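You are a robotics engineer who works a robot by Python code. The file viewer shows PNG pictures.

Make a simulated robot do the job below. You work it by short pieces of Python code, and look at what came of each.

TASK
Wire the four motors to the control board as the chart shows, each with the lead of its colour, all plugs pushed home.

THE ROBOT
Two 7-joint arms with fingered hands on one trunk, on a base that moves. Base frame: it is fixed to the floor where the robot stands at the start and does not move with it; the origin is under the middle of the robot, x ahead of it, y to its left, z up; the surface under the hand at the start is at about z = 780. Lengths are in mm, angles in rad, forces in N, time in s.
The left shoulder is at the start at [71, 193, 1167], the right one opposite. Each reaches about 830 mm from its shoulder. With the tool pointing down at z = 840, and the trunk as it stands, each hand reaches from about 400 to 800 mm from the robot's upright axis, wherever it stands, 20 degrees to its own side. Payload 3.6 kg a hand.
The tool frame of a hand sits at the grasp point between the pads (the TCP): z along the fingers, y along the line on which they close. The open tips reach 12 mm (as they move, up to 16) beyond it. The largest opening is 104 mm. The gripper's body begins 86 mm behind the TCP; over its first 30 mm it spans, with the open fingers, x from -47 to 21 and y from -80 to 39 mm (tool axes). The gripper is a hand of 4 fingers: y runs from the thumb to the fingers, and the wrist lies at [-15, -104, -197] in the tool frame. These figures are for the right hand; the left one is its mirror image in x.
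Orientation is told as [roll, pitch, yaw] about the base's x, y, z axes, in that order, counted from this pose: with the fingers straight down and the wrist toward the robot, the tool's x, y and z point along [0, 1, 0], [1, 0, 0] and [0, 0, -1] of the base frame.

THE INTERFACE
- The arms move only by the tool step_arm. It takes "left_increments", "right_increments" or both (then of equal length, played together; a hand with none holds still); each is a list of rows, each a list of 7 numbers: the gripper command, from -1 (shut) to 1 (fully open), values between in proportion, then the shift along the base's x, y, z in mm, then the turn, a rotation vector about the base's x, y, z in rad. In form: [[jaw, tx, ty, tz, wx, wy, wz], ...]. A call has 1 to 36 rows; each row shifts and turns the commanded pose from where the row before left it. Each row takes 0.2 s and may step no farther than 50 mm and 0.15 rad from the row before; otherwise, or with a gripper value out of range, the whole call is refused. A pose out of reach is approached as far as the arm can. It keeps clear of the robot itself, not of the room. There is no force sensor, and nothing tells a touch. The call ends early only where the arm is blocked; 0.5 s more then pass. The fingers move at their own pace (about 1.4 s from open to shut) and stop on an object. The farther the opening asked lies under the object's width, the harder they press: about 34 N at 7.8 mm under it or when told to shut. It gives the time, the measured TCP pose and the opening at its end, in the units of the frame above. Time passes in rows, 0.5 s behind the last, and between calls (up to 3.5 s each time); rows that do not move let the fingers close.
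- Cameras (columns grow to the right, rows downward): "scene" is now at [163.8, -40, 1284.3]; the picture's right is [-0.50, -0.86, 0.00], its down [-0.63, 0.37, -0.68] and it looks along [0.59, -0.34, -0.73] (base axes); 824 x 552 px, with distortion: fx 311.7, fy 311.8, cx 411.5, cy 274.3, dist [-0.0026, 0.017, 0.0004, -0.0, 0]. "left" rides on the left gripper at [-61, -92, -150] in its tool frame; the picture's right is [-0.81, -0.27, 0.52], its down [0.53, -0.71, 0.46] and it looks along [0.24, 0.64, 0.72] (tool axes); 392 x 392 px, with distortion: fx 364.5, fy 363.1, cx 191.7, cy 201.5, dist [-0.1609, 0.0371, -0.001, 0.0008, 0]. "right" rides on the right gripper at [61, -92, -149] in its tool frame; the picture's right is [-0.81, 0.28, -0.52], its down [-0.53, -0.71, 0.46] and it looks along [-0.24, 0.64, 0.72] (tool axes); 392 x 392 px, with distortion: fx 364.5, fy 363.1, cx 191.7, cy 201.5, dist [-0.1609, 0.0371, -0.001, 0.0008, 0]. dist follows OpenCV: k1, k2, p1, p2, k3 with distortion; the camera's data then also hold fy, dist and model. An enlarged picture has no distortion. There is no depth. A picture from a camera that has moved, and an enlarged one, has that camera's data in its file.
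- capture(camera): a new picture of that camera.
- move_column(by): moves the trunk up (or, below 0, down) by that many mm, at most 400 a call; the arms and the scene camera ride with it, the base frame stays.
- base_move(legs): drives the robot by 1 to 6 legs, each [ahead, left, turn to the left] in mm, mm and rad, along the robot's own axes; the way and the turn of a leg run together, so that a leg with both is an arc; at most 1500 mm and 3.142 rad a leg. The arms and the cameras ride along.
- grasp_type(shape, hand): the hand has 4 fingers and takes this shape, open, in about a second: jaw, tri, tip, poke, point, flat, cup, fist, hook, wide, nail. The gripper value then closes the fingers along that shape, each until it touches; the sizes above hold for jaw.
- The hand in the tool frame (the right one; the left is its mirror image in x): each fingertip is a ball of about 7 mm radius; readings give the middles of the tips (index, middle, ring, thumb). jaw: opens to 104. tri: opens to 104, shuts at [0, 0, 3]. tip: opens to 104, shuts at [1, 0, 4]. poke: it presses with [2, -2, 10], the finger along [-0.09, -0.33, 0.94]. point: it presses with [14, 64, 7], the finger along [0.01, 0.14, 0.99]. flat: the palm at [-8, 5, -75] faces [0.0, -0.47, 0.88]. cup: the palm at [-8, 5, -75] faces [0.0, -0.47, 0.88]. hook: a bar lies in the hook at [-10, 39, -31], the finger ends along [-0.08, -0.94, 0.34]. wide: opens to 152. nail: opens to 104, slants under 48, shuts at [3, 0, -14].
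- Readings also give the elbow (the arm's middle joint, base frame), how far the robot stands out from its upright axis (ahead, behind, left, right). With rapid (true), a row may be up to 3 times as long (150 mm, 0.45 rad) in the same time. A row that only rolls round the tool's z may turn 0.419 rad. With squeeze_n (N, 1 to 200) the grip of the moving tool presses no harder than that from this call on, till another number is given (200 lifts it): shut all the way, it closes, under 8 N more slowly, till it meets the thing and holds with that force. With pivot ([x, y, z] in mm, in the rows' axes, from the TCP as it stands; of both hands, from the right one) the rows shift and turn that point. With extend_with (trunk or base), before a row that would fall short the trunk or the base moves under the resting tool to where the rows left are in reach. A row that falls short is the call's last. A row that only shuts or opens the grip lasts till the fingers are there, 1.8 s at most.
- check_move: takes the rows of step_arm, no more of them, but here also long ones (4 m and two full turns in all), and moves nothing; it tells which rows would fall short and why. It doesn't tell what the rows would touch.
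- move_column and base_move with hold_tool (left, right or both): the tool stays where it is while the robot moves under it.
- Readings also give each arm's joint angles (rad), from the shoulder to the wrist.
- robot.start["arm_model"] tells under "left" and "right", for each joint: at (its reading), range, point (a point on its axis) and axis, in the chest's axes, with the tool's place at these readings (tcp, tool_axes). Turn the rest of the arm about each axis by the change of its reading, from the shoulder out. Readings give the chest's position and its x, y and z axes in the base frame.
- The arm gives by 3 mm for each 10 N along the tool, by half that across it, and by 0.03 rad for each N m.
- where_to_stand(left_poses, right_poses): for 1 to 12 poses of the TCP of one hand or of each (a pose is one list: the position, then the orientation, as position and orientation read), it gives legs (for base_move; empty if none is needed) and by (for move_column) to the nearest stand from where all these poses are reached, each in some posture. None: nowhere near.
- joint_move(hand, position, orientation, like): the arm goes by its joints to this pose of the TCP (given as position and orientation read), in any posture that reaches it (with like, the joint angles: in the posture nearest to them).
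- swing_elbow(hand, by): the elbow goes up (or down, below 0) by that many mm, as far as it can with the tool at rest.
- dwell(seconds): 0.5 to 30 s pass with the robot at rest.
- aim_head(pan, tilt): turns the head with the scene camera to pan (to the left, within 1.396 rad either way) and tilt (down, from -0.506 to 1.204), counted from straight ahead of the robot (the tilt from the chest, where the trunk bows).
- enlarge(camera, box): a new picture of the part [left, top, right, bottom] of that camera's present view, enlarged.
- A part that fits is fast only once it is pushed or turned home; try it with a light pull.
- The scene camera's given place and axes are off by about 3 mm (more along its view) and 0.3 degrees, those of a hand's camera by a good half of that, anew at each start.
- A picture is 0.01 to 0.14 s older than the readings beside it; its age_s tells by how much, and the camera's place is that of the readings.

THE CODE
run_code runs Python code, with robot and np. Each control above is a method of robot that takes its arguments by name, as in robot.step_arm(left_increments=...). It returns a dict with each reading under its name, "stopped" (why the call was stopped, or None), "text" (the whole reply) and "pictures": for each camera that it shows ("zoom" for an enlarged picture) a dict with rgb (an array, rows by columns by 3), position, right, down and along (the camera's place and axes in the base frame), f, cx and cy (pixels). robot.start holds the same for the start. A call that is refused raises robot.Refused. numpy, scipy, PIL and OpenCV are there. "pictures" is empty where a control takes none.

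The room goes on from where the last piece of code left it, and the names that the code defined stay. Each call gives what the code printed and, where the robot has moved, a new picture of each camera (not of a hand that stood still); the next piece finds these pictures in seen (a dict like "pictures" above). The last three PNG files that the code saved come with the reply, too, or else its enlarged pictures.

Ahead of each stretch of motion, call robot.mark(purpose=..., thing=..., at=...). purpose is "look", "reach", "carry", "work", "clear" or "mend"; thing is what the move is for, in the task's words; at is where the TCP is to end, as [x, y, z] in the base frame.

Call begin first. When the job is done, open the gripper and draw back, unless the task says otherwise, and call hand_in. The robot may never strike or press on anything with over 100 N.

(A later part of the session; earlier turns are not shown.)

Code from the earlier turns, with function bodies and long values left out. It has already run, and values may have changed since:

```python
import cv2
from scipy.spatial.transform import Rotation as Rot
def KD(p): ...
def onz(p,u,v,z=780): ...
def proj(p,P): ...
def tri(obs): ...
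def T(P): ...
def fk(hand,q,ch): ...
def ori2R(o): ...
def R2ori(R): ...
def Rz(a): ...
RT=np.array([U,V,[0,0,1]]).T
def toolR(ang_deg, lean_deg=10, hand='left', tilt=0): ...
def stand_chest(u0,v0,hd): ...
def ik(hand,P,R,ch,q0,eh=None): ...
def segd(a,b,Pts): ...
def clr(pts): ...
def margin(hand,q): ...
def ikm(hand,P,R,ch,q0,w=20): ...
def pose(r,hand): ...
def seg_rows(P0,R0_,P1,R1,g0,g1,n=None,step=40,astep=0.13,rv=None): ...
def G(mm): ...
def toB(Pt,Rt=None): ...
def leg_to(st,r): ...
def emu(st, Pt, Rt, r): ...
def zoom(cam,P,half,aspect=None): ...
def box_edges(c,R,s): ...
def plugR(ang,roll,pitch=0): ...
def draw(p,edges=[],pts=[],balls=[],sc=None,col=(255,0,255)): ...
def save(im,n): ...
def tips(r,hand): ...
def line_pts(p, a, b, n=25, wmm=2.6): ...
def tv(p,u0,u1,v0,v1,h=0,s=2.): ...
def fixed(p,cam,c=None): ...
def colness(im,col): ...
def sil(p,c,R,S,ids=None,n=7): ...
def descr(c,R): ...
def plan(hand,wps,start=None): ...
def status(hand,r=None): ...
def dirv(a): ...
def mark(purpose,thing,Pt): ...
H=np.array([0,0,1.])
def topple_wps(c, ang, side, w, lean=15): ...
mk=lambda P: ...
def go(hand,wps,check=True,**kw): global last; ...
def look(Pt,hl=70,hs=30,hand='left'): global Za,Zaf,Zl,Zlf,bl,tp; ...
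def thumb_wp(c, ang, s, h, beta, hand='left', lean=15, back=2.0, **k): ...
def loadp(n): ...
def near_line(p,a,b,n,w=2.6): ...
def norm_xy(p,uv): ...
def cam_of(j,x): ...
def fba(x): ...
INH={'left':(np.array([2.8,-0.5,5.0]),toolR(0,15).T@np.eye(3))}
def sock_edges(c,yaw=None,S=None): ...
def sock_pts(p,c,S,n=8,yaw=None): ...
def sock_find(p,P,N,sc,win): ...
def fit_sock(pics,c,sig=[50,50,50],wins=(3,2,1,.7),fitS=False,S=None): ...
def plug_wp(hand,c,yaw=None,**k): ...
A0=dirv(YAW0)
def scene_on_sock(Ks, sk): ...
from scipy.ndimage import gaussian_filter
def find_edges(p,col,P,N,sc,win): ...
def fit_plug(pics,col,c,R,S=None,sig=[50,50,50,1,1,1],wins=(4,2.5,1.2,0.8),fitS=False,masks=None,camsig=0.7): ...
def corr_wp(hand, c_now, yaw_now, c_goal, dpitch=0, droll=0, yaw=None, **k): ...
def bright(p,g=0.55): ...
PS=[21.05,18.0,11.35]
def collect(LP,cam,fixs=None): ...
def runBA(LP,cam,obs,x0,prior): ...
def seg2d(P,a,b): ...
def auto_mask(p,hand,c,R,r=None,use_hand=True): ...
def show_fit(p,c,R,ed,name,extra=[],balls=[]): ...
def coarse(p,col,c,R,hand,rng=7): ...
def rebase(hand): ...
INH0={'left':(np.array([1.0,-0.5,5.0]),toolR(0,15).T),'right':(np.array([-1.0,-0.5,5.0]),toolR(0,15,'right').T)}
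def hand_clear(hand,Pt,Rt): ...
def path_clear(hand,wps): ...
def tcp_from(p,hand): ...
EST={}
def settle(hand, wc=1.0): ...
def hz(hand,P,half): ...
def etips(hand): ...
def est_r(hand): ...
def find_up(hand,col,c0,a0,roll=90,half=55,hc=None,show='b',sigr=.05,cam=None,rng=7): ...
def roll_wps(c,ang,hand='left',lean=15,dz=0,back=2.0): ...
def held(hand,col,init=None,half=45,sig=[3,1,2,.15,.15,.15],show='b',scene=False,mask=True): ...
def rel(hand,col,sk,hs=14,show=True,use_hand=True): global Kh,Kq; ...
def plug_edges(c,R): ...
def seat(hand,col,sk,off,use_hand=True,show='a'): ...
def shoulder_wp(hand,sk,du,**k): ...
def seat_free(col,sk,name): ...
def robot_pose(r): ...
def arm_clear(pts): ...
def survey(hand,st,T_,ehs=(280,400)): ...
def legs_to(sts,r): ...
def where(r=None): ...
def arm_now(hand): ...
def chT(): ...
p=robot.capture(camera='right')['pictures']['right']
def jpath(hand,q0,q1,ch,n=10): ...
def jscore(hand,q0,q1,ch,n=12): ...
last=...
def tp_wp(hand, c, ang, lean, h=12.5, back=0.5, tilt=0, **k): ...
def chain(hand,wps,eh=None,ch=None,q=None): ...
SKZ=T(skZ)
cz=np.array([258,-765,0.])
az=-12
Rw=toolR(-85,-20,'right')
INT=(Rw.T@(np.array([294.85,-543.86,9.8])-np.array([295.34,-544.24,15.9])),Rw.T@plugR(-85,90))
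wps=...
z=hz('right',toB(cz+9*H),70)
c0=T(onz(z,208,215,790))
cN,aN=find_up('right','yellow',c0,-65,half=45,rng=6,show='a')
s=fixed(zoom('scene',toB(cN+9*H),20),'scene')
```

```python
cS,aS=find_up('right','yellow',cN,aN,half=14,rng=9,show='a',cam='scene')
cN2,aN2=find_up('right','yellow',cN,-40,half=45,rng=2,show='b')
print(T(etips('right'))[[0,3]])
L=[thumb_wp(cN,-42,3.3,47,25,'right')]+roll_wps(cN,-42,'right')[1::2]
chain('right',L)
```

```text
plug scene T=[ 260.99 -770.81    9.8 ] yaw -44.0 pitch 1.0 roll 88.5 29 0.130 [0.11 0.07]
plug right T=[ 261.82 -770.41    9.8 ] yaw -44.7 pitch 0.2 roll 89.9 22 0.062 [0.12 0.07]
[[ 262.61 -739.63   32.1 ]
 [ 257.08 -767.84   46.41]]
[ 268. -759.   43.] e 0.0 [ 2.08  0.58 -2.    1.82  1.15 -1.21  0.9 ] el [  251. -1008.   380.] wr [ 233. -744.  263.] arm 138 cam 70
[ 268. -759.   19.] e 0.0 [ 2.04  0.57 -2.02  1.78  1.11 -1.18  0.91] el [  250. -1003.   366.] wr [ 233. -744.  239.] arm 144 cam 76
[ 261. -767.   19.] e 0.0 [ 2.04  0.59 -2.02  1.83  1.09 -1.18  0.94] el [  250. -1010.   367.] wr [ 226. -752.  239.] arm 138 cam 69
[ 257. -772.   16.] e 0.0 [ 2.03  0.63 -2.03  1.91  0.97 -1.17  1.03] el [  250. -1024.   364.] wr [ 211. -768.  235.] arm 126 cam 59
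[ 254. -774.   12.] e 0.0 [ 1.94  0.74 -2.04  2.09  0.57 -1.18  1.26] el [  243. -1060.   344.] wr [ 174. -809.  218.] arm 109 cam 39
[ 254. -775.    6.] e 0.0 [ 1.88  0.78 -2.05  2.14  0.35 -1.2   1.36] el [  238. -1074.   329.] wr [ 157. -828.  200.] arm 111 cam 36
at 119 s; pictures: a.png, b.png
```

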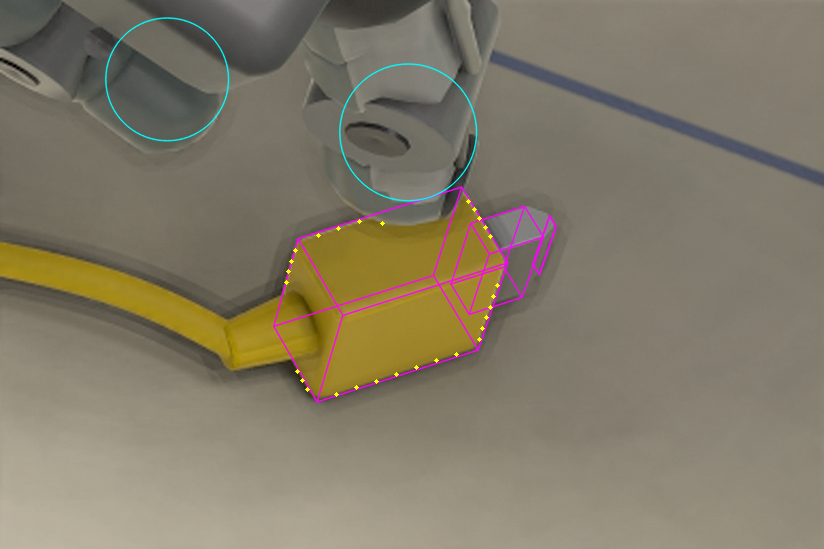

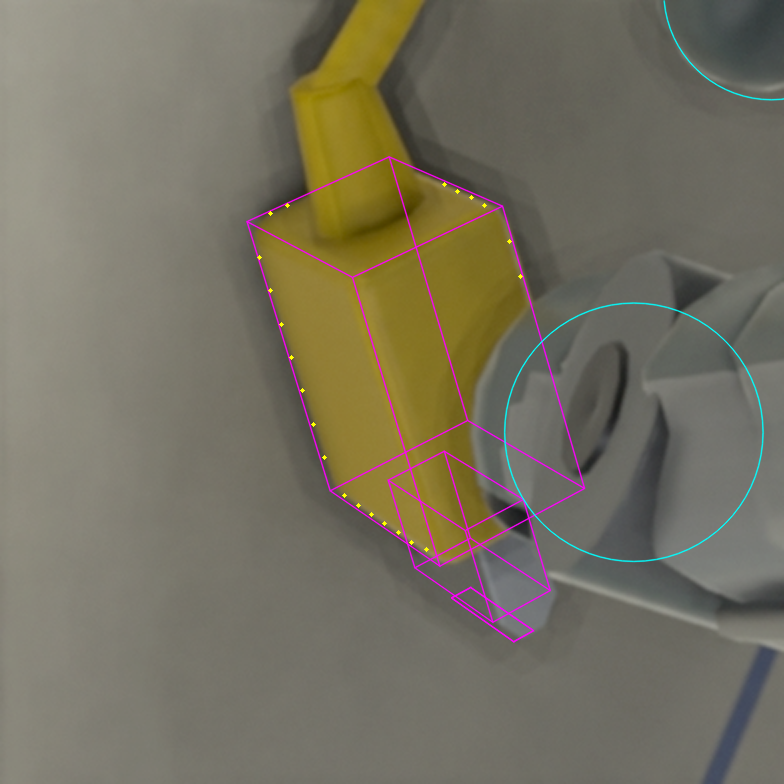

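```python
cN=np.array([261.5,-770.5,0]);aN=-44.4
mark('work','yellow lead plug',cN+12*H)
wps=[thumb_wp(cN,aN,3.3,38,25,'right',g=G(17))]
path_clear('right',wps+roll_wps(cN,aN,'right'))
go('right',wps);settle('right')
c_,a_=find_up('right','yellow',cN,aN,half=55,rng=2,show='a');print(T(etips('right'))[[0,3]],last['right_fingertips'])
```

```text
rows 18 least room to chart ('cam', np.float64(32.71377595245588)) row 16
t=120.2 right TCP [267.89, -759.26, 33.9] ang -37.8 lean 13.6 tilt 25.3 w 16.4 el [  250.43 -1007.43   372.9 ] q [2.075, 0.569, -2.011, 1.803, 1.152, -1.21, 0.939] stop None
   meas-cmd [-0.64, 0.05, 0.16] [-0.28, 0.18, 0.11]
   est [268.28, -759.68, 33.75] est-cmd [-0.25, -0.37, 0.01] cam-read [0.5, -1.2, -0.3]
plug right T=[ 261.03 -768.61    9.8 ] yaw -39.5 pitch -1.5 roll 90.4 17 0.140 [1.03 0.93]
[[ 277.92 -751.16   23.43]
 [ 258.28 -772.13   37.77]] [[0.1, 16.0, 4.0], [-8.6, -2.3, -47.1], [-25.0, -7.2, -55.8], [-0.7, -16.1, 3.4]]
at 120 s; pictures: scene, right, a.png
```

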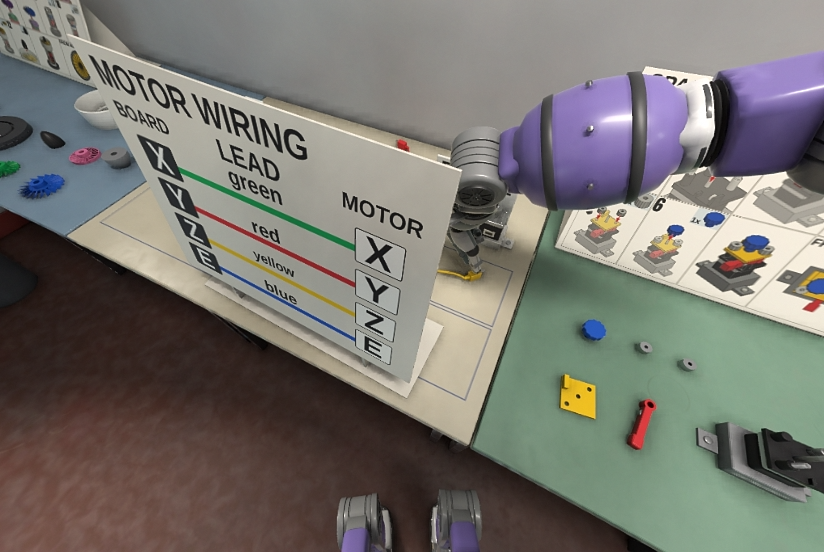

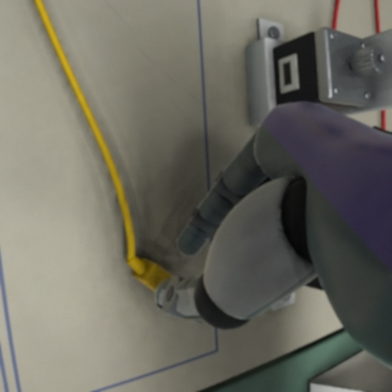

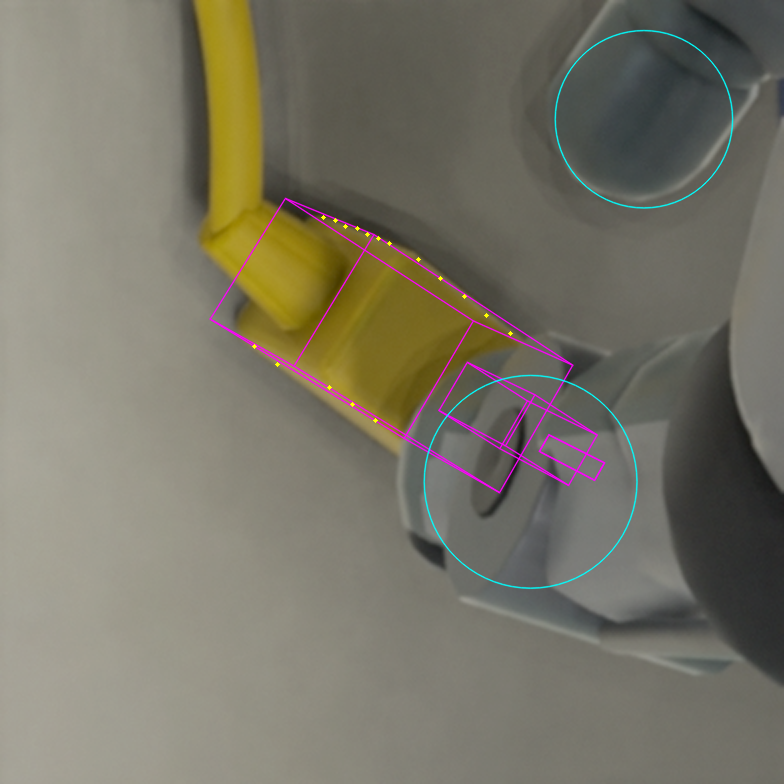

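```python
go('right',roll_wps(cN,aN,'right',back=1.3),squeeze_n=15);settle('right',0);print(last['right_fingertips'],T(etips('right'))[[0,3]])
save(bright(hz('right',EST['right'][0],55),.7),'a');save(bright(zoom('scene',EST['right'][0],16),.7),'b')
```

```text
t=123.3 right TCP [252.55, -775.17, 10.8] ang -44.6 lean 15.1 tilt -0.6 w 16.8 el [  240.35 -1067.76   340.  ] q [1.937, 0.75, -2.098, 2.155, 0.368, -1.234, 1.445] stop None
   meas-cmd [-1.36, 0.08, 4.81] [0.36, -0.45, -0.04]
   est [252.96, -774.52, 11.69] est-cmd [-0.95, 0.72, 5.7] cam-read [0.8, 1.3, 1.8]
[[-0.5, 13.8, 4.2], [-8.7, -3.8, -54.1], [-25.0, -6.0, -62.0], [-0.7, -16.3, 3.8]] [[ 263.77 -765.72    7.92]
 [ 242.78 -787.3     8.02]]
at 123 s; pictures: scene, right, a.png, b.png
```

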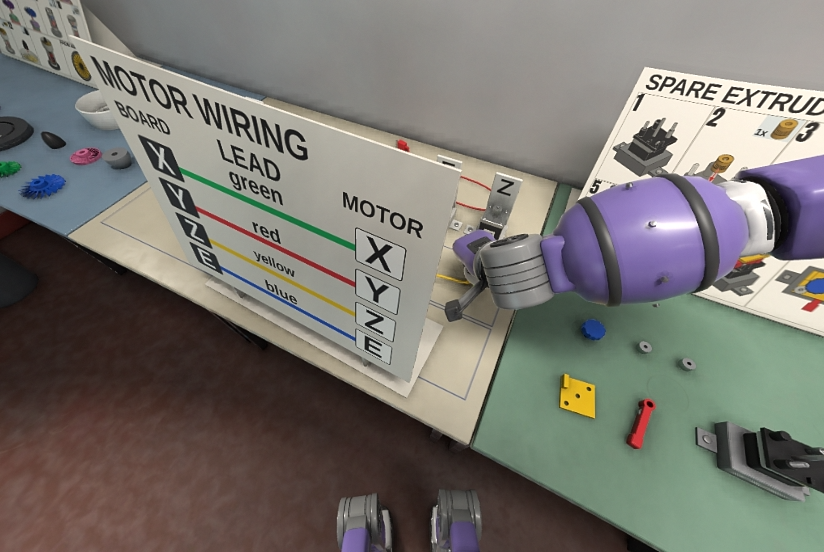

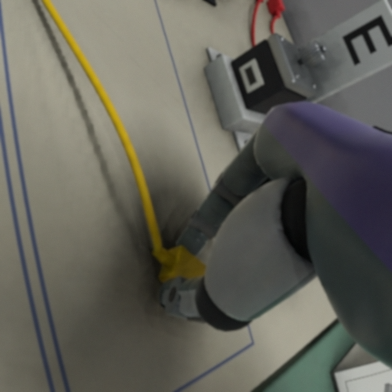

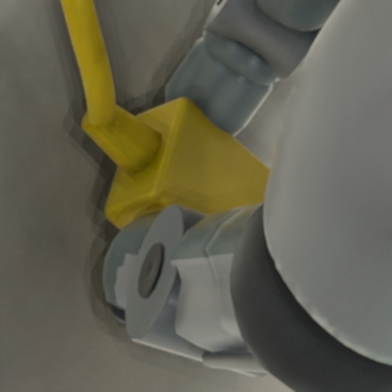

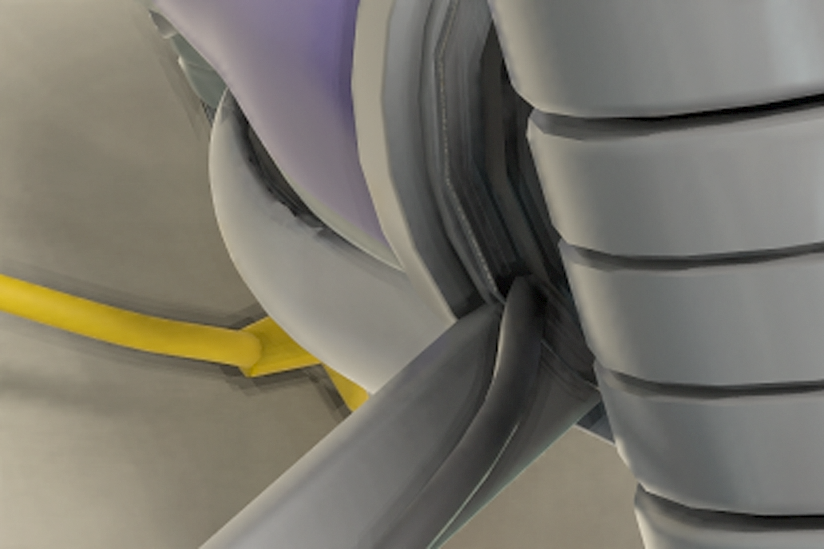

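```python
P,R=EST['right'];init=(np.array([-0.5,-0.7,4.5]),Rot.from_rotvec([0,0,0.15]).as_matrix()@INH0['right'][1])
ci,Ri=held('right','yellow',init,half=45,show='a')
```

```text
held T=[ 254.86 -777.      6.86] yaw -40.8 pitch 3.8 roll -3.6 in tool [-1.73 -0.5   5.46] n 18 rms 0.097 sd [1.1  0.1  1.05] [1.99 1.35 1.09]
tips [-0.5, 13.8, 4.2] [-0.7, -16.3, 3.8] [7.92 8.02]
at 123 s; pictures: a.png
```

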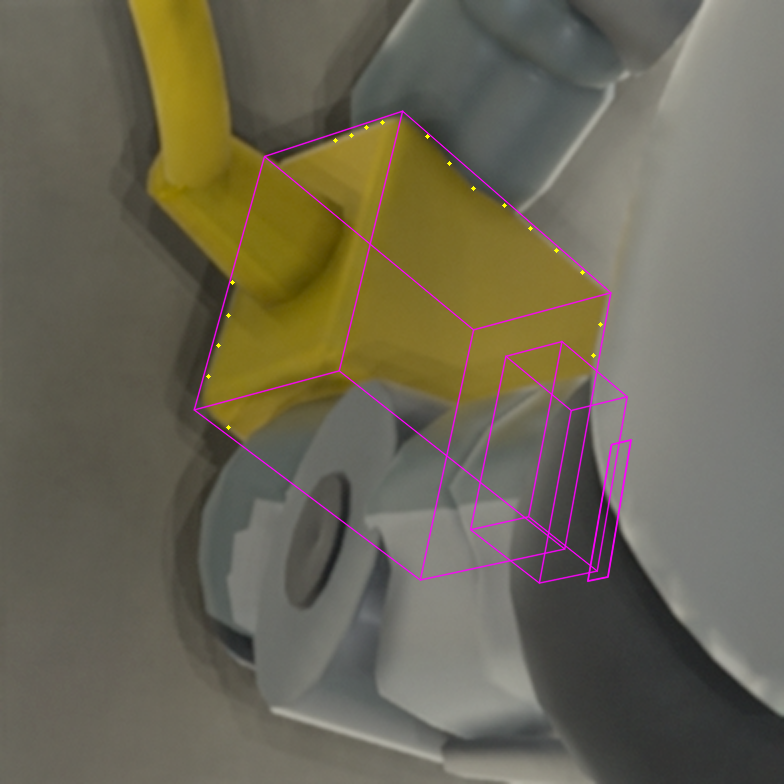

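```python
INH['right']=(ci,Ri)
mark('carry','yellow lead plug to motor Z',SKZ-A0*11.5+5*H)
w=plug_wp('right',SKZ-A0*62+np.array([0,-12,3]),yaw=-10)
wps=[dict(d=4.2*H,g=G(13),n=1),dict(n=2),dict(d=12*H,n=1),w]
path_clear('right',wps)
go('right',wps,squeeze_n=18);arm_now('right');settle('right')
INH['right']=held('right','yellow',INH['right'],show='a')
save(bright(hz('right',toB(SKZ),45),.7),'b');save(bright(zoom('scene',toB(SKZ-A0*25),20),.7),'c')
```

```text
rows 9 least room to chart ('cam', np.float64(30.252428281247823)) row 3
t=125.6 right TCP [286.4, -776.79, 45.2] ang -14.7 lean 18.5 tilt -4.5 w 15.5 el [  224.8  -1129.85   372.5 ] q [2.08, 0.974, -2.176, 2.135, 0.321, -0.67, 0.925] stop None
   meas-cmd [0.07, -1.41, 0.55] [0.04, 0.02, 0.33]
arm: shoulder [  -61.65 -1008.72   386.93] elbow [  226.76 -1130.48   373.55] wrist [ 211.61 -880.75  227.98] centreline room 180
   est [286.74, -775.98, 44.91] est-cmd [0.42, -0.6, 0.26] cam-read [1.1, 1.0, -0.3]
held T=[ 290.04 -776.5    38.93] yaw -13.0 pitch -0.5 roll -0.5 in tool [-1.26 -0.22  6.72] n 19 rms 0.107 sd [1.04 0.6  0.97] [2.12 1.44 1.22]
tips [1.1, 15.0, 3.7] [0.0, -16.5, 3.4] [42.25 40.39]
at 126 s; pictures: scene, right, a.png, b.png, c.png
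```

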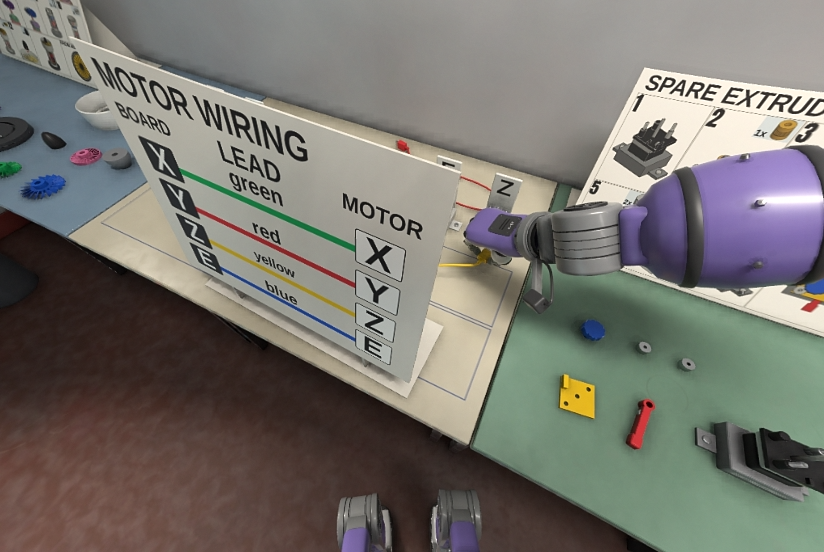

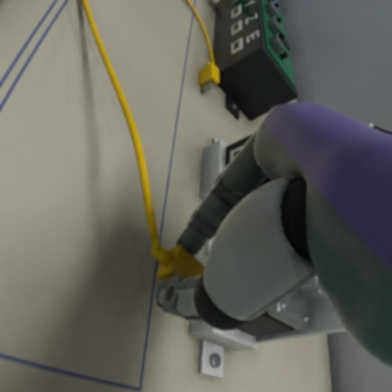

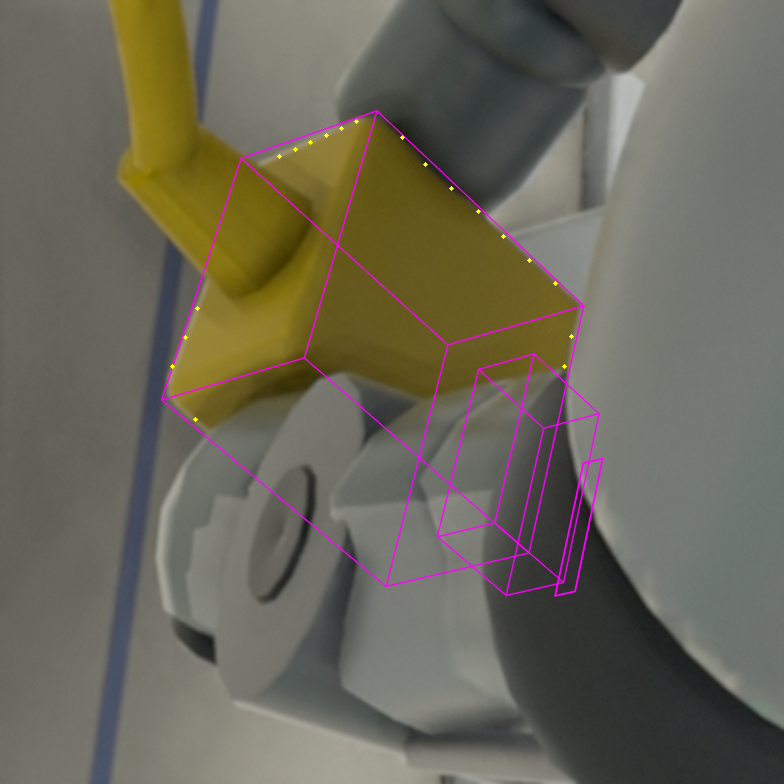

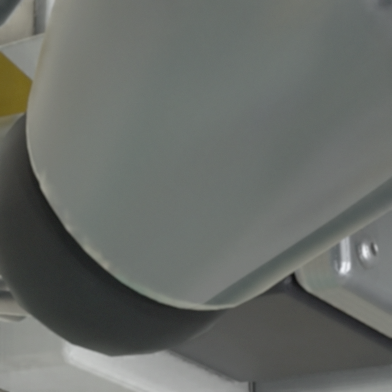

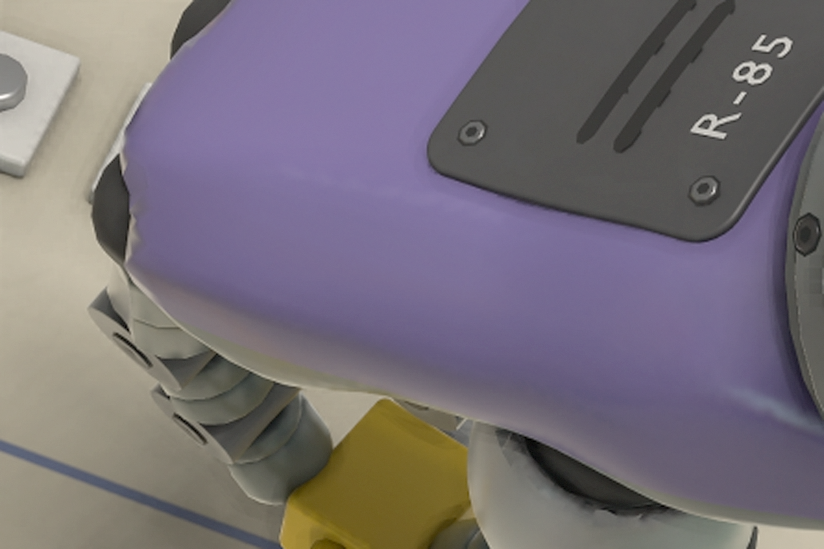

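```python
def ispic(v): return isinstance(v,dict) and 'rgb' in v and 'position' in v
def walk(v,name,d=0):
    if ispic(v): yield name,v
    elif d<3 and isinstance(v,dict):
        for k,x in v.items(): yield from walk(x,name+'[%r]'%k,d+1)
    elif d<3 and isinstance(v,(list,tuple)) and len(v)<60:
        for k,x in enumerate(v): yield from walk(x,name+'[%d]'%k,d+1)
for k,v in list(globals().items()):
    if k.startswith('__'): continue
    for n,pp in walk(v,k):
        try:
            uv=proj(pp,toB(SKZ))[0];dz=(toB(SKZ)-pp['position'])@pp['along'];Hh,W=pp['rgb'].shape[:2]
            if dz>0 and 0<uv[0]<W and 0<uv[1]<Hh and T(pp['position'])[1]<-600: print(n,np.round(T(pp['position'])),np.round(uv),'px/mm %.1f'%(pp['f']/dz))
        except Exception as e: pass
```

```text
seen['scene'] [ -69. -798.  491.] [491. 230.] px/mm 0.5
seen['right'] [ 162. -850.  159.] [243. 292.] px/mm 1.6
p [ 208. -742.  291.] [214. 283.] px/mm 1.3
Sr [ -67. -799.  491.] [490. 230.] px/mm 0.5
at 126 s; pictures: none, as the robot has not moved
```

```python
Ke=hz('right',toB([375,-803,5]),35);save(bright(Ke,.8),'a')
pf=fixed(p,'right');im=cv2.resize(bright(pf,.8)[150:290,40:200],None,fx=6,fy=6,interpolation=cv2.INTER_CUBIC);save(im,'b')
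Kse=fixed(zoom('scene',toB([372,-712,5]),22),'scene');save(bright(Kse,.9),'c')
```

```text
at 126 s; pictures: a.png, b.png, c.png
```

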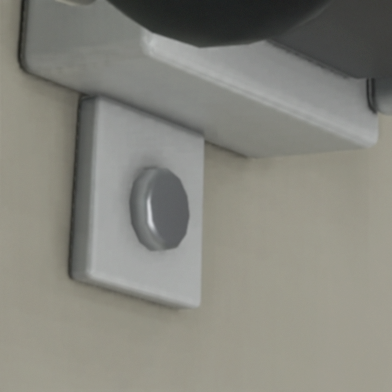

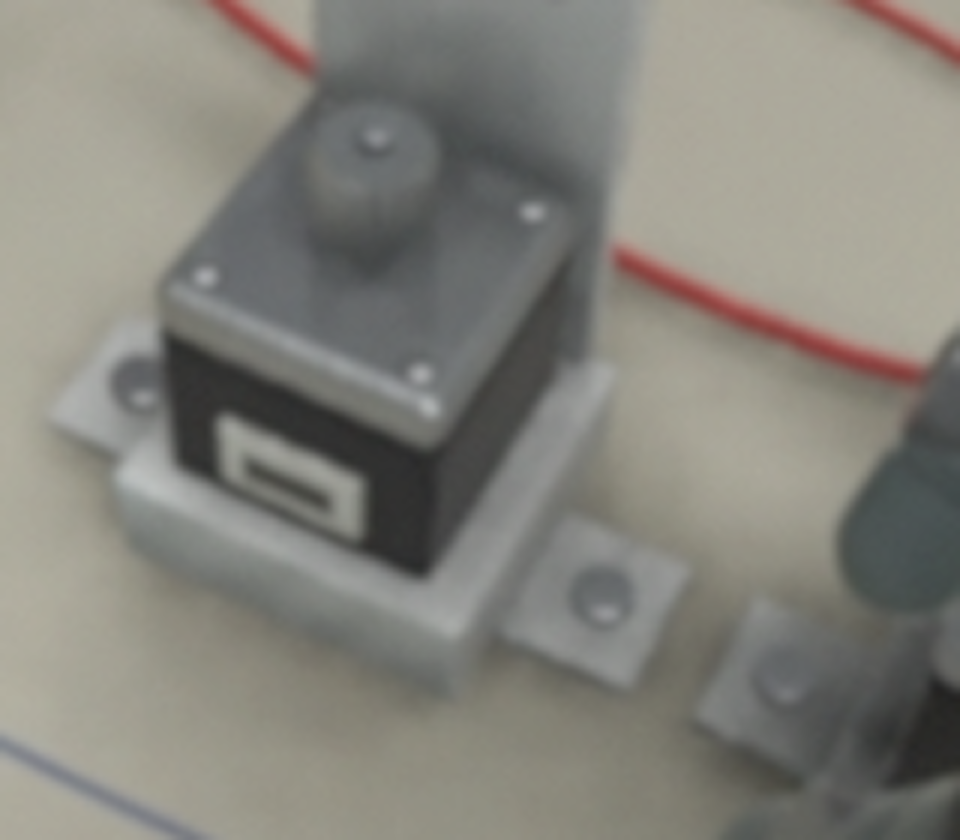

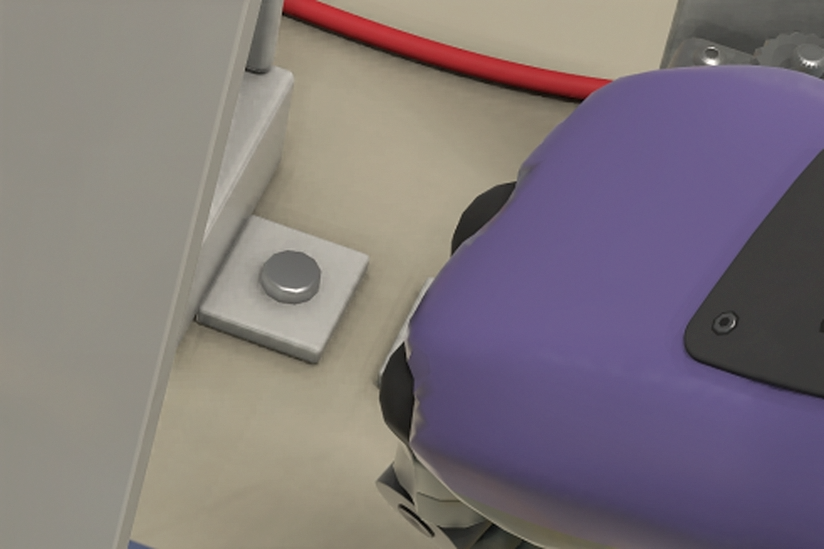

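```python
cb=lambda x,y:(40+(x+.5)/6-.5,150+(y+.5)/6-.5)
for n,xy,h in [('E L ear',(50,415),4),('E R ear',(630,690),4),('E R ear back',(692,568),4),('Z L ear',(697,712),4),('Z L ear back',(757,597),4),('scr EL',(138,380),6.5),('scr ER',(603,593),6.5),('scr ZL',(786,672),6.5),('baseFL',(117,478),24),('baseFR',(455,632),24),('baseBR',(612,370),24),('sock',(292,478),37.2)]:
    print(n,T(onz(pf,*cb(*xy),780+h)))
print()
for n,xy,h in [('of',(88,279),4),('ob',(199,305),4),('if',(98,97),4),('ib',(204,133),4),('scr',(168,208),6.5),('bFR',(147,40),24),('bBR',(377,143),24),('botF',(20,68),.8),('botB',(250,156),.8)]:
    print(n,T(onz(Ke,*xy,780+h)))
print()
for n,xy,h in [('E R ear',(318,355),4),('back',(367,257),4),('scr',(291,272),6.5),('Z L ear',(378,380),4),('back',(430,279),4)]: print(n,T(onz(Kse,*xy,780+h)))
print(T(onz(Kse,812,48,780+87)))
```

```text
E L ear [ 358.81 -607.39    4.  ]
E R ear [ 357.57 -706.28    4.  ]
E R ear back [ 381.07 -705.94    4.  ]
Z L ear [ 358.77 -716.55    4.  ]
Z L ear back [ 381.01 -716.86    4.  ]
scr EL [ 369.48 -616.5     6.5 ]
scr ER [ 369.25 -696.19    6.5 ]
scr ZL [ 369.58 -725.95    6.5 ]
baseFL [ 343.65 -630.87   24.  ]
baseFR [ 344.05 -683.8    24.  ]
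baseBR [ 394.99 -683.7    24.  ]
sock [ 348.   -656.59   37.2 ]

of [ 354.67 -815.37    4.  ]
ob [ 378.13 -814.76    4.  ]
if [ 354.8  -793.86    4.  ]
ib [ 378.49 -793.29    4.  ]
scr [ 367.33 -805.08    6.5 ]
bFR [ 338.61 -792.88   24.  ]
bBR [ 390.76 -793.61   24.  ]
botF [ 342.7  -792.76    0.8 ]
botB [ 394.43 -792.81    0.8 ]

E R ear [ 352.92 -705.7     4.  ]
back [ 376.48 -705.45    4.  ]
scr [ 365.68 -695.73    6.5 ]
Z L ear [ 352.15 -716.44    4.  ]
back [ 376.42 -716.61    4.  ]
[ 366.36 -765.29   87.  ]
at 126 s; pictures: none, as the robot has not moved
```

```python
def held2(hand,col,init=None,camsig=2.5,show=True):
    P,R=EST[hand];c0,R0_=INH[hand] if init is None else init;c=P+R@c0;Rp=R@R0_;r=est_r(hand)
    zh=hz(hand,c,45);zs=fixed(zoom('scene',c,13),'scene')
    cs,Rs,S,i0=fit_plug([zs],col,c,Rp,sig=[5,5,.01,.01,.01,.05],wins=(5,4,3,2,1.2),masks=[auto_mask(zs,hand,c,Rp,r,False)])
    zs2=dict(zs,position=zs['position']+(c-cs))
    c,Rp,S,inf=fit_plug([zh,zs2],col,c,Rp,sig=[1,1,1,.15,.15,.15],wins=(2,1.2,.7,.5),masks=[auto_mask(zh,hand,c,Rp,r,False),auto_mask(zs2,hand,c,Rp,r,False)],camsig=camsig)
    off=zs2['position']-zs['position']-inf['off'][0]
    print('held2',descr(c,Rp),'in tool',R.T@(c-P),'n',inf['n'],'rms %.3f'%inf['rms'],'sd',inf['sd'][:3],np.degrees(inf['sd'][3:]),'scene off',RT.T@off)
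    zs3=dict(zs,position=zs['position']+off);tp=etips(hand)
    if show: show_fit(zh,c,Rp,inf['edges'][0],'a',balls=[(tp[0],7),(tp[3],7.5)]);show_fit(zs3,c,Rp,inf['edges'][1],'b',balls=[(tp[0],7),(tp[3],7.5)])
    return (R.T@(c-P),R.T@Rp),off
I2,offS=held2('right','yellow')
```

```text
held2 T=[ 290.58 -776.58   38.66] yaw -12.7 pitch -0.4 roll 9.2 in tool [-1.69 -0.2   7.16] n 48 rms 0.185 sd [0.64 0.4  0.59] [1.18 1.35 0.66] scene off [ 0.04 -1.39  1.28]
at 126 s; pictures: a.png, b.png
```

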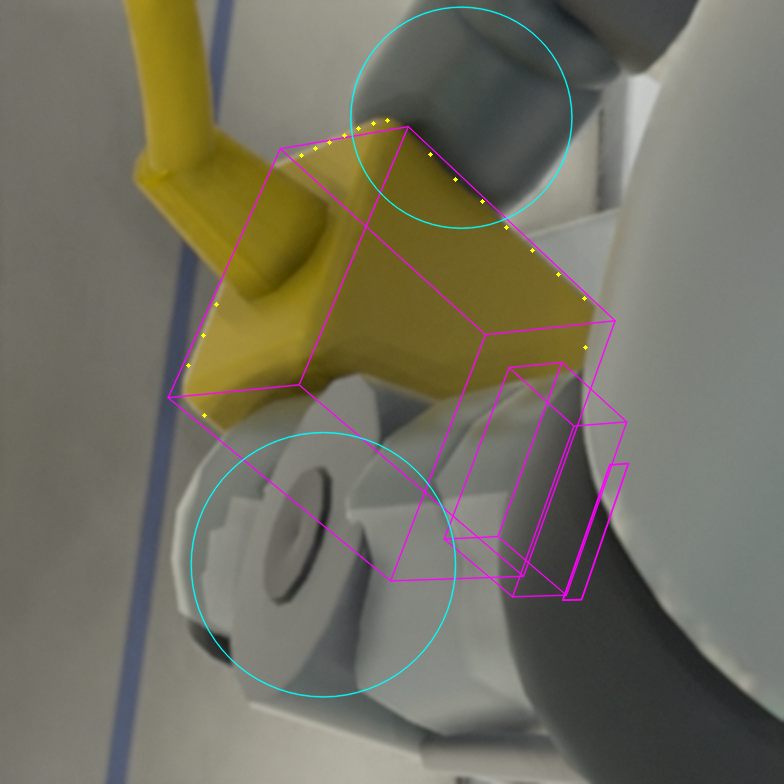

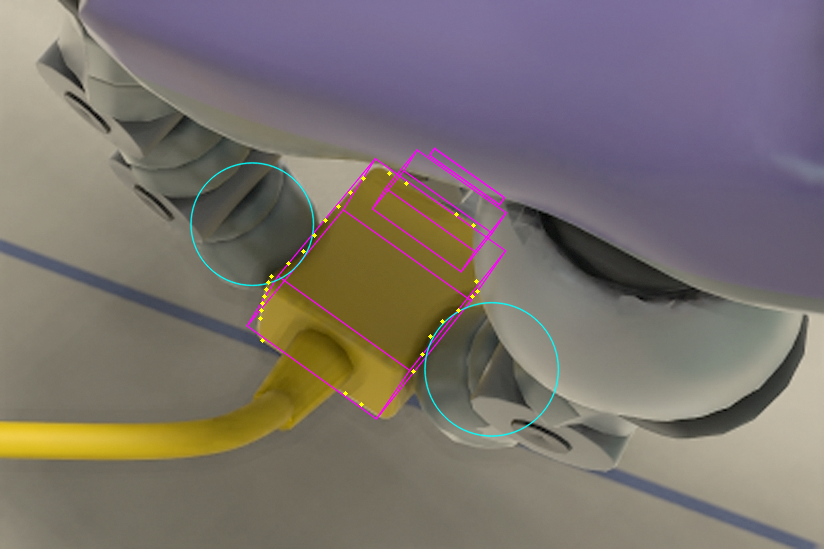

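```python
P,R=EST['right'];c=P+R@INH['right'][0];Rp=R@INH['right'][1];r=est_r('right')
zs=fixed(zoom('scene',c,13),'scene')
m0=auto_mask(zs,'right',c,Rp,r,False)
def polymask(polys,m0=None):
    def m(Pp):
        o=np.zeros(len(Pp),bool) if m0 is None else m0(Pp)
        for pl in polys: o=o|np.array([cv2.pointPolygonTest(np.array(pl,np.float32),(float(x),float(y)),False)>=0 for x,y in Pp])
        return o
    return m
ms=polymask([[(410,375),(430,310),(460,200),(600,200),(600,450),(410,450)]],m0)
cs,Rs,S,i0=fit_plug([zs],'yellow',c+RT@np.array([-1,1,0]),Rp,sig=[5,5,.01,.1,.1,.1],wins=(2,1.2,.7),masks=[ms]);print(descr(cs,Rs),i0['rms'],np.degrees(i0['sd'][3:]))
show_fit(zs,cs,Rs,i0['edges'][0],'a');save(bright(zs,.6),'b')
```

```text
T=[ 289.09 -775.89   38.93] yaw -16.7 pitch -6.3 roll -0.7 0.1029416250792762 [1.45 2.33 0.81]
at 126 s; pictures: a.png, b.png
```

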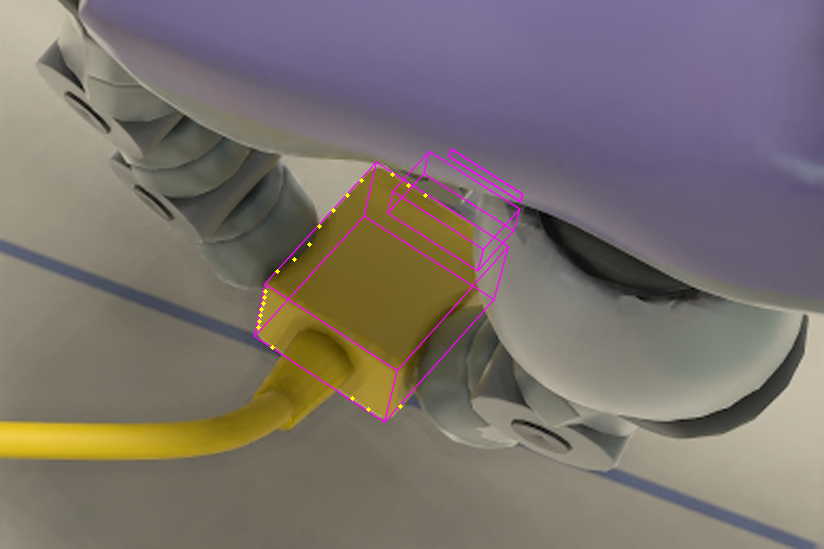

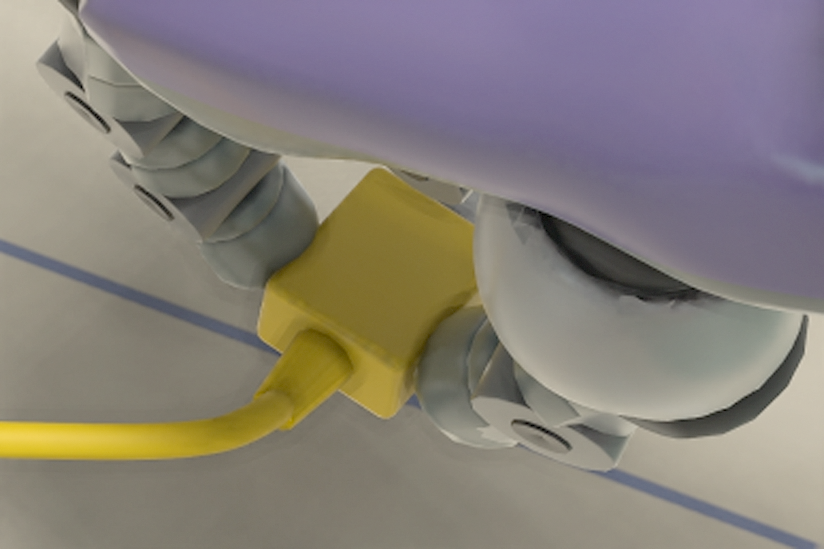

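```python
zh=hz('right',c,45);zs2=dict(zs,position=zs['position']+(c-cs));mh=auto_mask(zh,'right',c,Rp,r,False)
c3,R3,S,inf=fit_plug([zh,zs2],'yellow',c,Rp,sig=[1,1,1,.15,.15,.15],wins=(1.2,.7,.5),masks=[mh,ms],camsig=2.5)
print(descr(c3,R3),R.T@(c3-P),inf['n'],inf['rms'],np.degrees(inf['sd'][3:]),inf['off'])
show_fit(zh,c3,R3,inf['edges'][0],'a');show_fit(zs2,c3+inf['off'][0],R3,inf['edges'][1],'b')
```

```text
T=[ 290.12 -776.63   39.14] yaw -16.8 pitch -5.1 roll -1.3 [-1.43 -0.31  6.56] 39 0.1060785466711002 [1.22 1.18 0.73] [[-1.06  0.12  1.03]]
at 126 s; pictures: a.png, b.png
```

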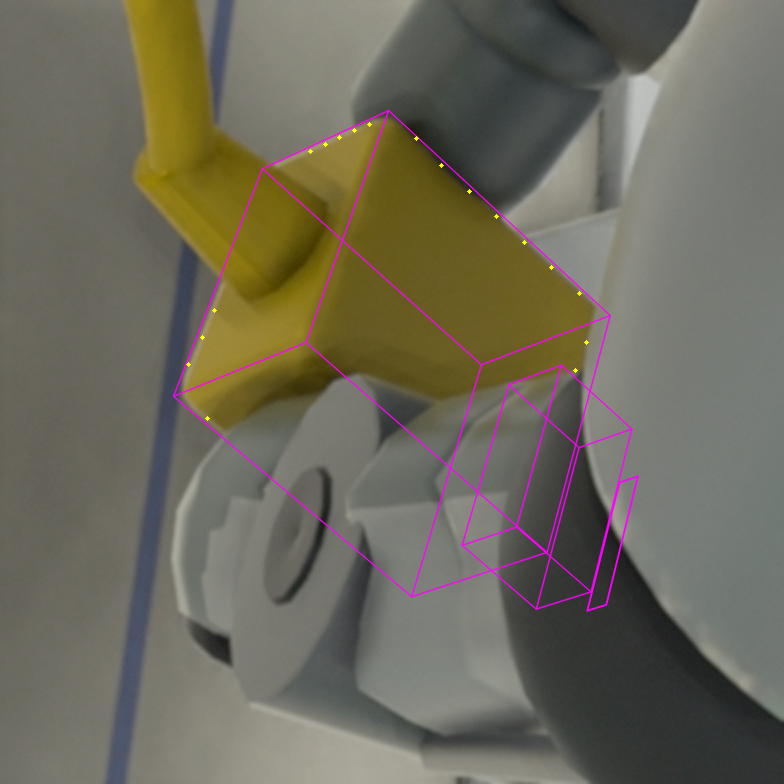

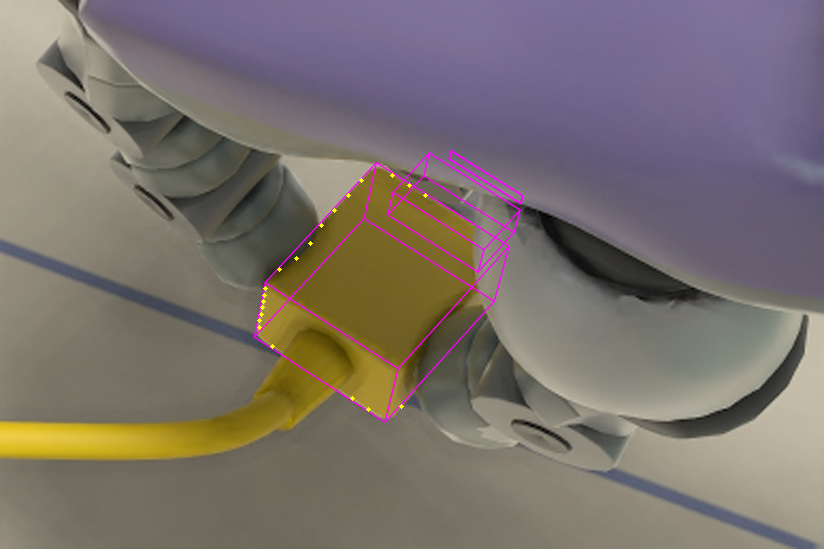

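```python
zh=hz('right',c,28);g=zh['rgb'].astype(float)[...,:2].mean(2);g=gaussian_filter(g,1.0);print(g.shape,np.percentile(g,[5,50,95]))
gi=np.clip((g-30)/(110-30),0,1);im=cv2.resize((255*gi).astype(np.uint8),None,fx=2,fy=2,interpolation=cv2.INTER_CUBIC);save(im,'a')
zs=fixed(zoom('scene',c,8),'scene');g=gaussian_filter(zs['rgb'].astype(float)[...,:2].mean(2),1.2);print(np.percentile(g,[5,50,95]));save((255*np.clip((g-40)/(130-40),0,1)).astype(np.uint8),'b')
```

```text
(392, 392) [ 27.25  72.14 110.36]
[ 45.53  81.04 142.89]
at 126 s; pictures: a.png, b.png
```

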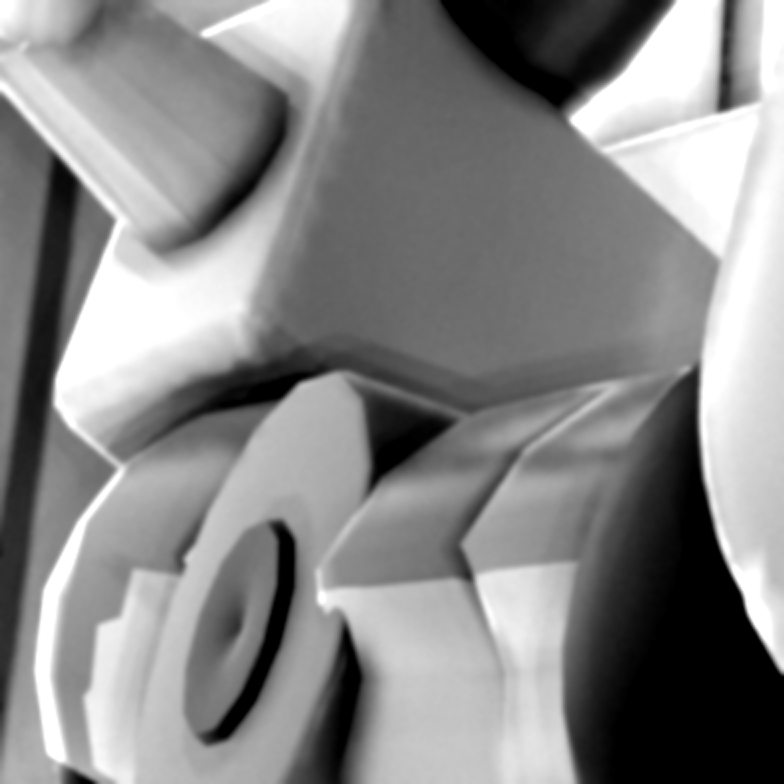

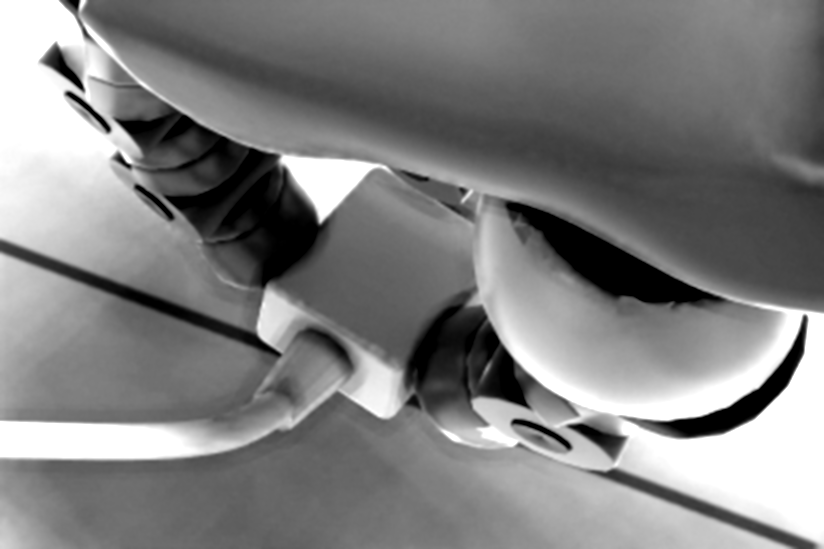

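```python
k=np.array(PS)/2-0.4
for nm,(cc,RR) in dict(hand=(c,Rp),joint=(c3,R3)).items():
    print(nm,(proj(zh,[cc+RR@(k*[-1,-1,1]),cc+RR@(k*[-1,1,1]),cc+RR@(k*[-1,-1,-1]),cc+RR@(k*[-1,0,1]),cc+RR@(k*[1,1,1])])+.5)*2)
for nm,(cc,RR) in dict(hand=(c+(cs-c),Rp),joint=(cs,Rs)).items():
    print(nm,proj(zs,[cc+RR@(k*[-1,-1,1]),cc+RR@(k*[-1,1,1]),cc+RR@(k*[-1,-1,-1]),cc+RR@(k*[-1,1,-1]),cc+RR@(k*[1,1,1])]))
```

```text
hand [[275.71 346.1 ]
 [387.47 -34.13]
 [ 62.07 409.06]
 [333.44 149.7 ]
 [708.61 267.82]]
joint [[255.1  320.2 ]
 [382.06 -36.9 ]
 [ 56.59 400.93]
 [320.79 135.45]
 [726.04 280.7 ]]
hand [[407.66 359.94]
 [275.37 283.01]
 [389.89 413.87]
 [259.87 337.58]
 [369.98 170.01]]
joint [[395.38 367.71]
 [269.01 284.84]
 [383.62 415.68]
 [259.44 333.61]
 [376.17 167.76]]
at 126 s; pictures: none, as the robot has not moved
```

```python
Rm=Rot.from_matrix(np.array([Rp,R3])).mean([.2,.8]).as_matrix();INH['right']=(R.T@(c3-P),R.T@Rm)
SKZ=np.array([346.5,-765.6,36.9])
w=plug_wp('right',SKZ-A0*28)
go('right',[dict(w,n=3)]);settle('right')
P,R=EST['right'];c=P+R@INH['right'][0];print(descr(c,R@INH['right'][1]))
Ke2=hz('right',toB([365,-803,5]),40);save(bright(Ke2,.8),'a')
zs=fixed(zoom('scene',c+RT@np.array([10,0,0]),16),'scene');save(draw(dict(zs,rgb=bright(zs,.6)),sock_edges(toB(SKZ))+plug_edges(c,R@INH['right'][1])),'b')
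```

```text
t=126.9 right TCP [314.31, -764.86, 42.3] ang 0.2 lean 14.2 tilt -5.8 w 12.8 el [  235.14 -1105.62   407.9 ] q [2.304, 0.876, -2.436, 1.895, 0.639, -0.15, 0.609] stop None
   meas-cmd [-1.19, 0.88, -0.6] [-0.03, 0.1, -0.13]
   est [315.23, -765.21, 42.51] est-cmd [-0.27, 0.53, -0.39] cam-read [1.6, -0.2, 0.0]
T=[ 318.22 -764.81   36.51] yaw -0.6 pitch 0.1 roll 0.0
at 127 s; pictures: scene, right, a.png, b.png
```

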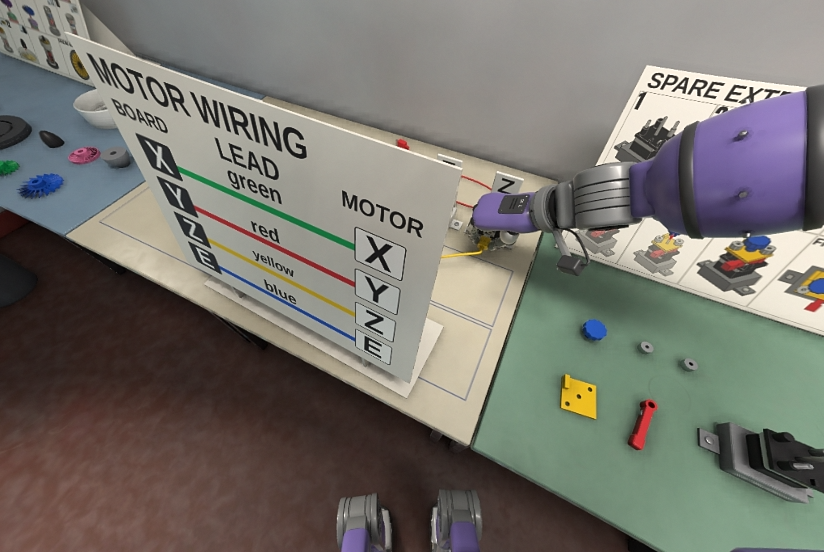

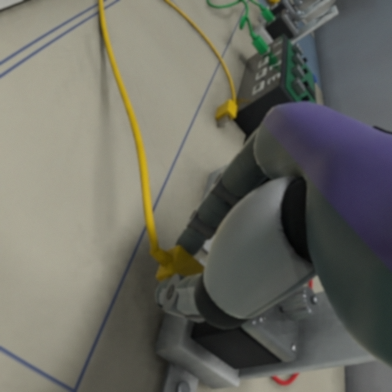

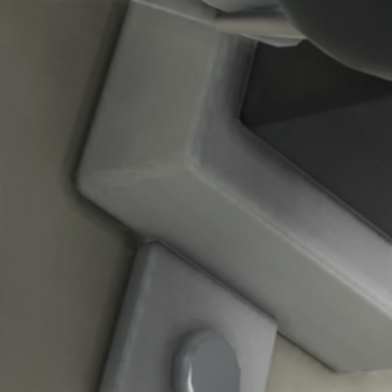

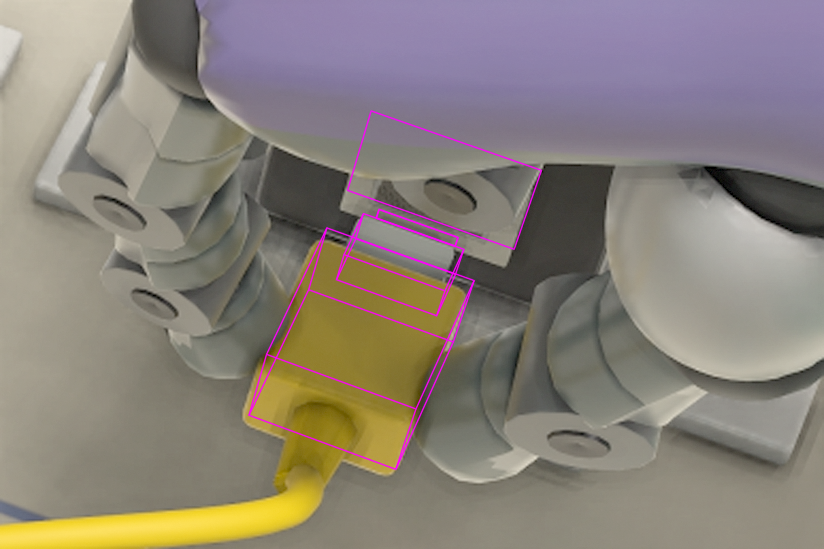

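```python
for n,xy,h in [('if',(148,243),3.8),('ib',(276,322),3.8),('scr',(213,372),6.5),('bFR',(193,163),20.8),('botF',(76,183),.8),('botB',(333,370),.8),('body',(240,120),20.8)]: print(n,T(onz(Ke2,*xy,780+h)))
print('tri screw',[ (T(x[0]),x[1]) for x in [tri([(Ke,168,208),(Ke2,213,372)])]])
r=est_r('right');Rp=R@INH['right'][1];zh=hz('right',c,45);zs=fixed(zoom('scene',c+RT@np.array([8,0,0]),13),'scene')
cs,Rs,S,i0=fit_plug([zs],'yellow',c+RT@np.array([-1.3,.4,0]),Rp,sig=[5,5,.01,.01,.01,.05],wins=(2,1.2,.7),masks=[auto_mask(zs,'right',c,Rp,r,False)]);print(descr(cs,Rs))
zs2=dict(zs,position=zs['position']+(c-cs))
c3,R3,S,inf=fit_plug([zh,zs2],'yellow',c,Rp,sig=[1,1,1,.1,.1,.1],wins=(1.5,1.,.7,.5),masks=[auto_mask(zh,'right',c,Rp,r,False),auto_mask(zs2,'right',c,Rp,r,False)],camsig=2.5)
print(descr(c3,R3),R.T@(c3-P),inf['n'],inf['rms'],np.degrees(inf['sd'][3:]),inf['off'],last['right_fingertips'])
zs3=dict(zs2,position=zs2['position']-inf['off'][0])
show_fit(zh,c3,R3,inf['edges'][0],'a');show_fit(zs3,c3,R3,inf['edges'][1],'b',extra=sock_edges(toB(SKZ)));save(bright(zs,.6),'c')
```

```text
if [ 354.05 -794.04    3.8 ]
ib [ 378.33 -792.95    3.8 ]
scr [ 366.95 -804.07    6.5 ]
bFR [ 343.4  -791.65   20.8 ]
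botF [ 342.95 -791.47    0.8 ]
botB [ 393.57 -792.37    0.8 ]
body [ 348.91 -783.39   20.8 ]
tri screw [(array([ 364.49, -805.49,    8.88]), array([0.34, 0.34]))]
T=[ 316.65 -764.38   36.51] yaw -0.8 pitch -0.1 roll 0.0
T=[ 318.06 -765.06   36.42] yaw -0.3 pitch -1.7 roll -0.0 [-1.25 -0.57  6.58] 53 0.13121722408372477 [0.76 1.14 0.43] [[-0.97  0.24  1.36]] [[1.3, 13.6, 4.6], [-7.8, -3.3, -55.5], [-24.9, -4.5, -63.6], [-0.5, -14.9, 2.5]]
at 127 s; pictures: a.png, b.png, c.png
```

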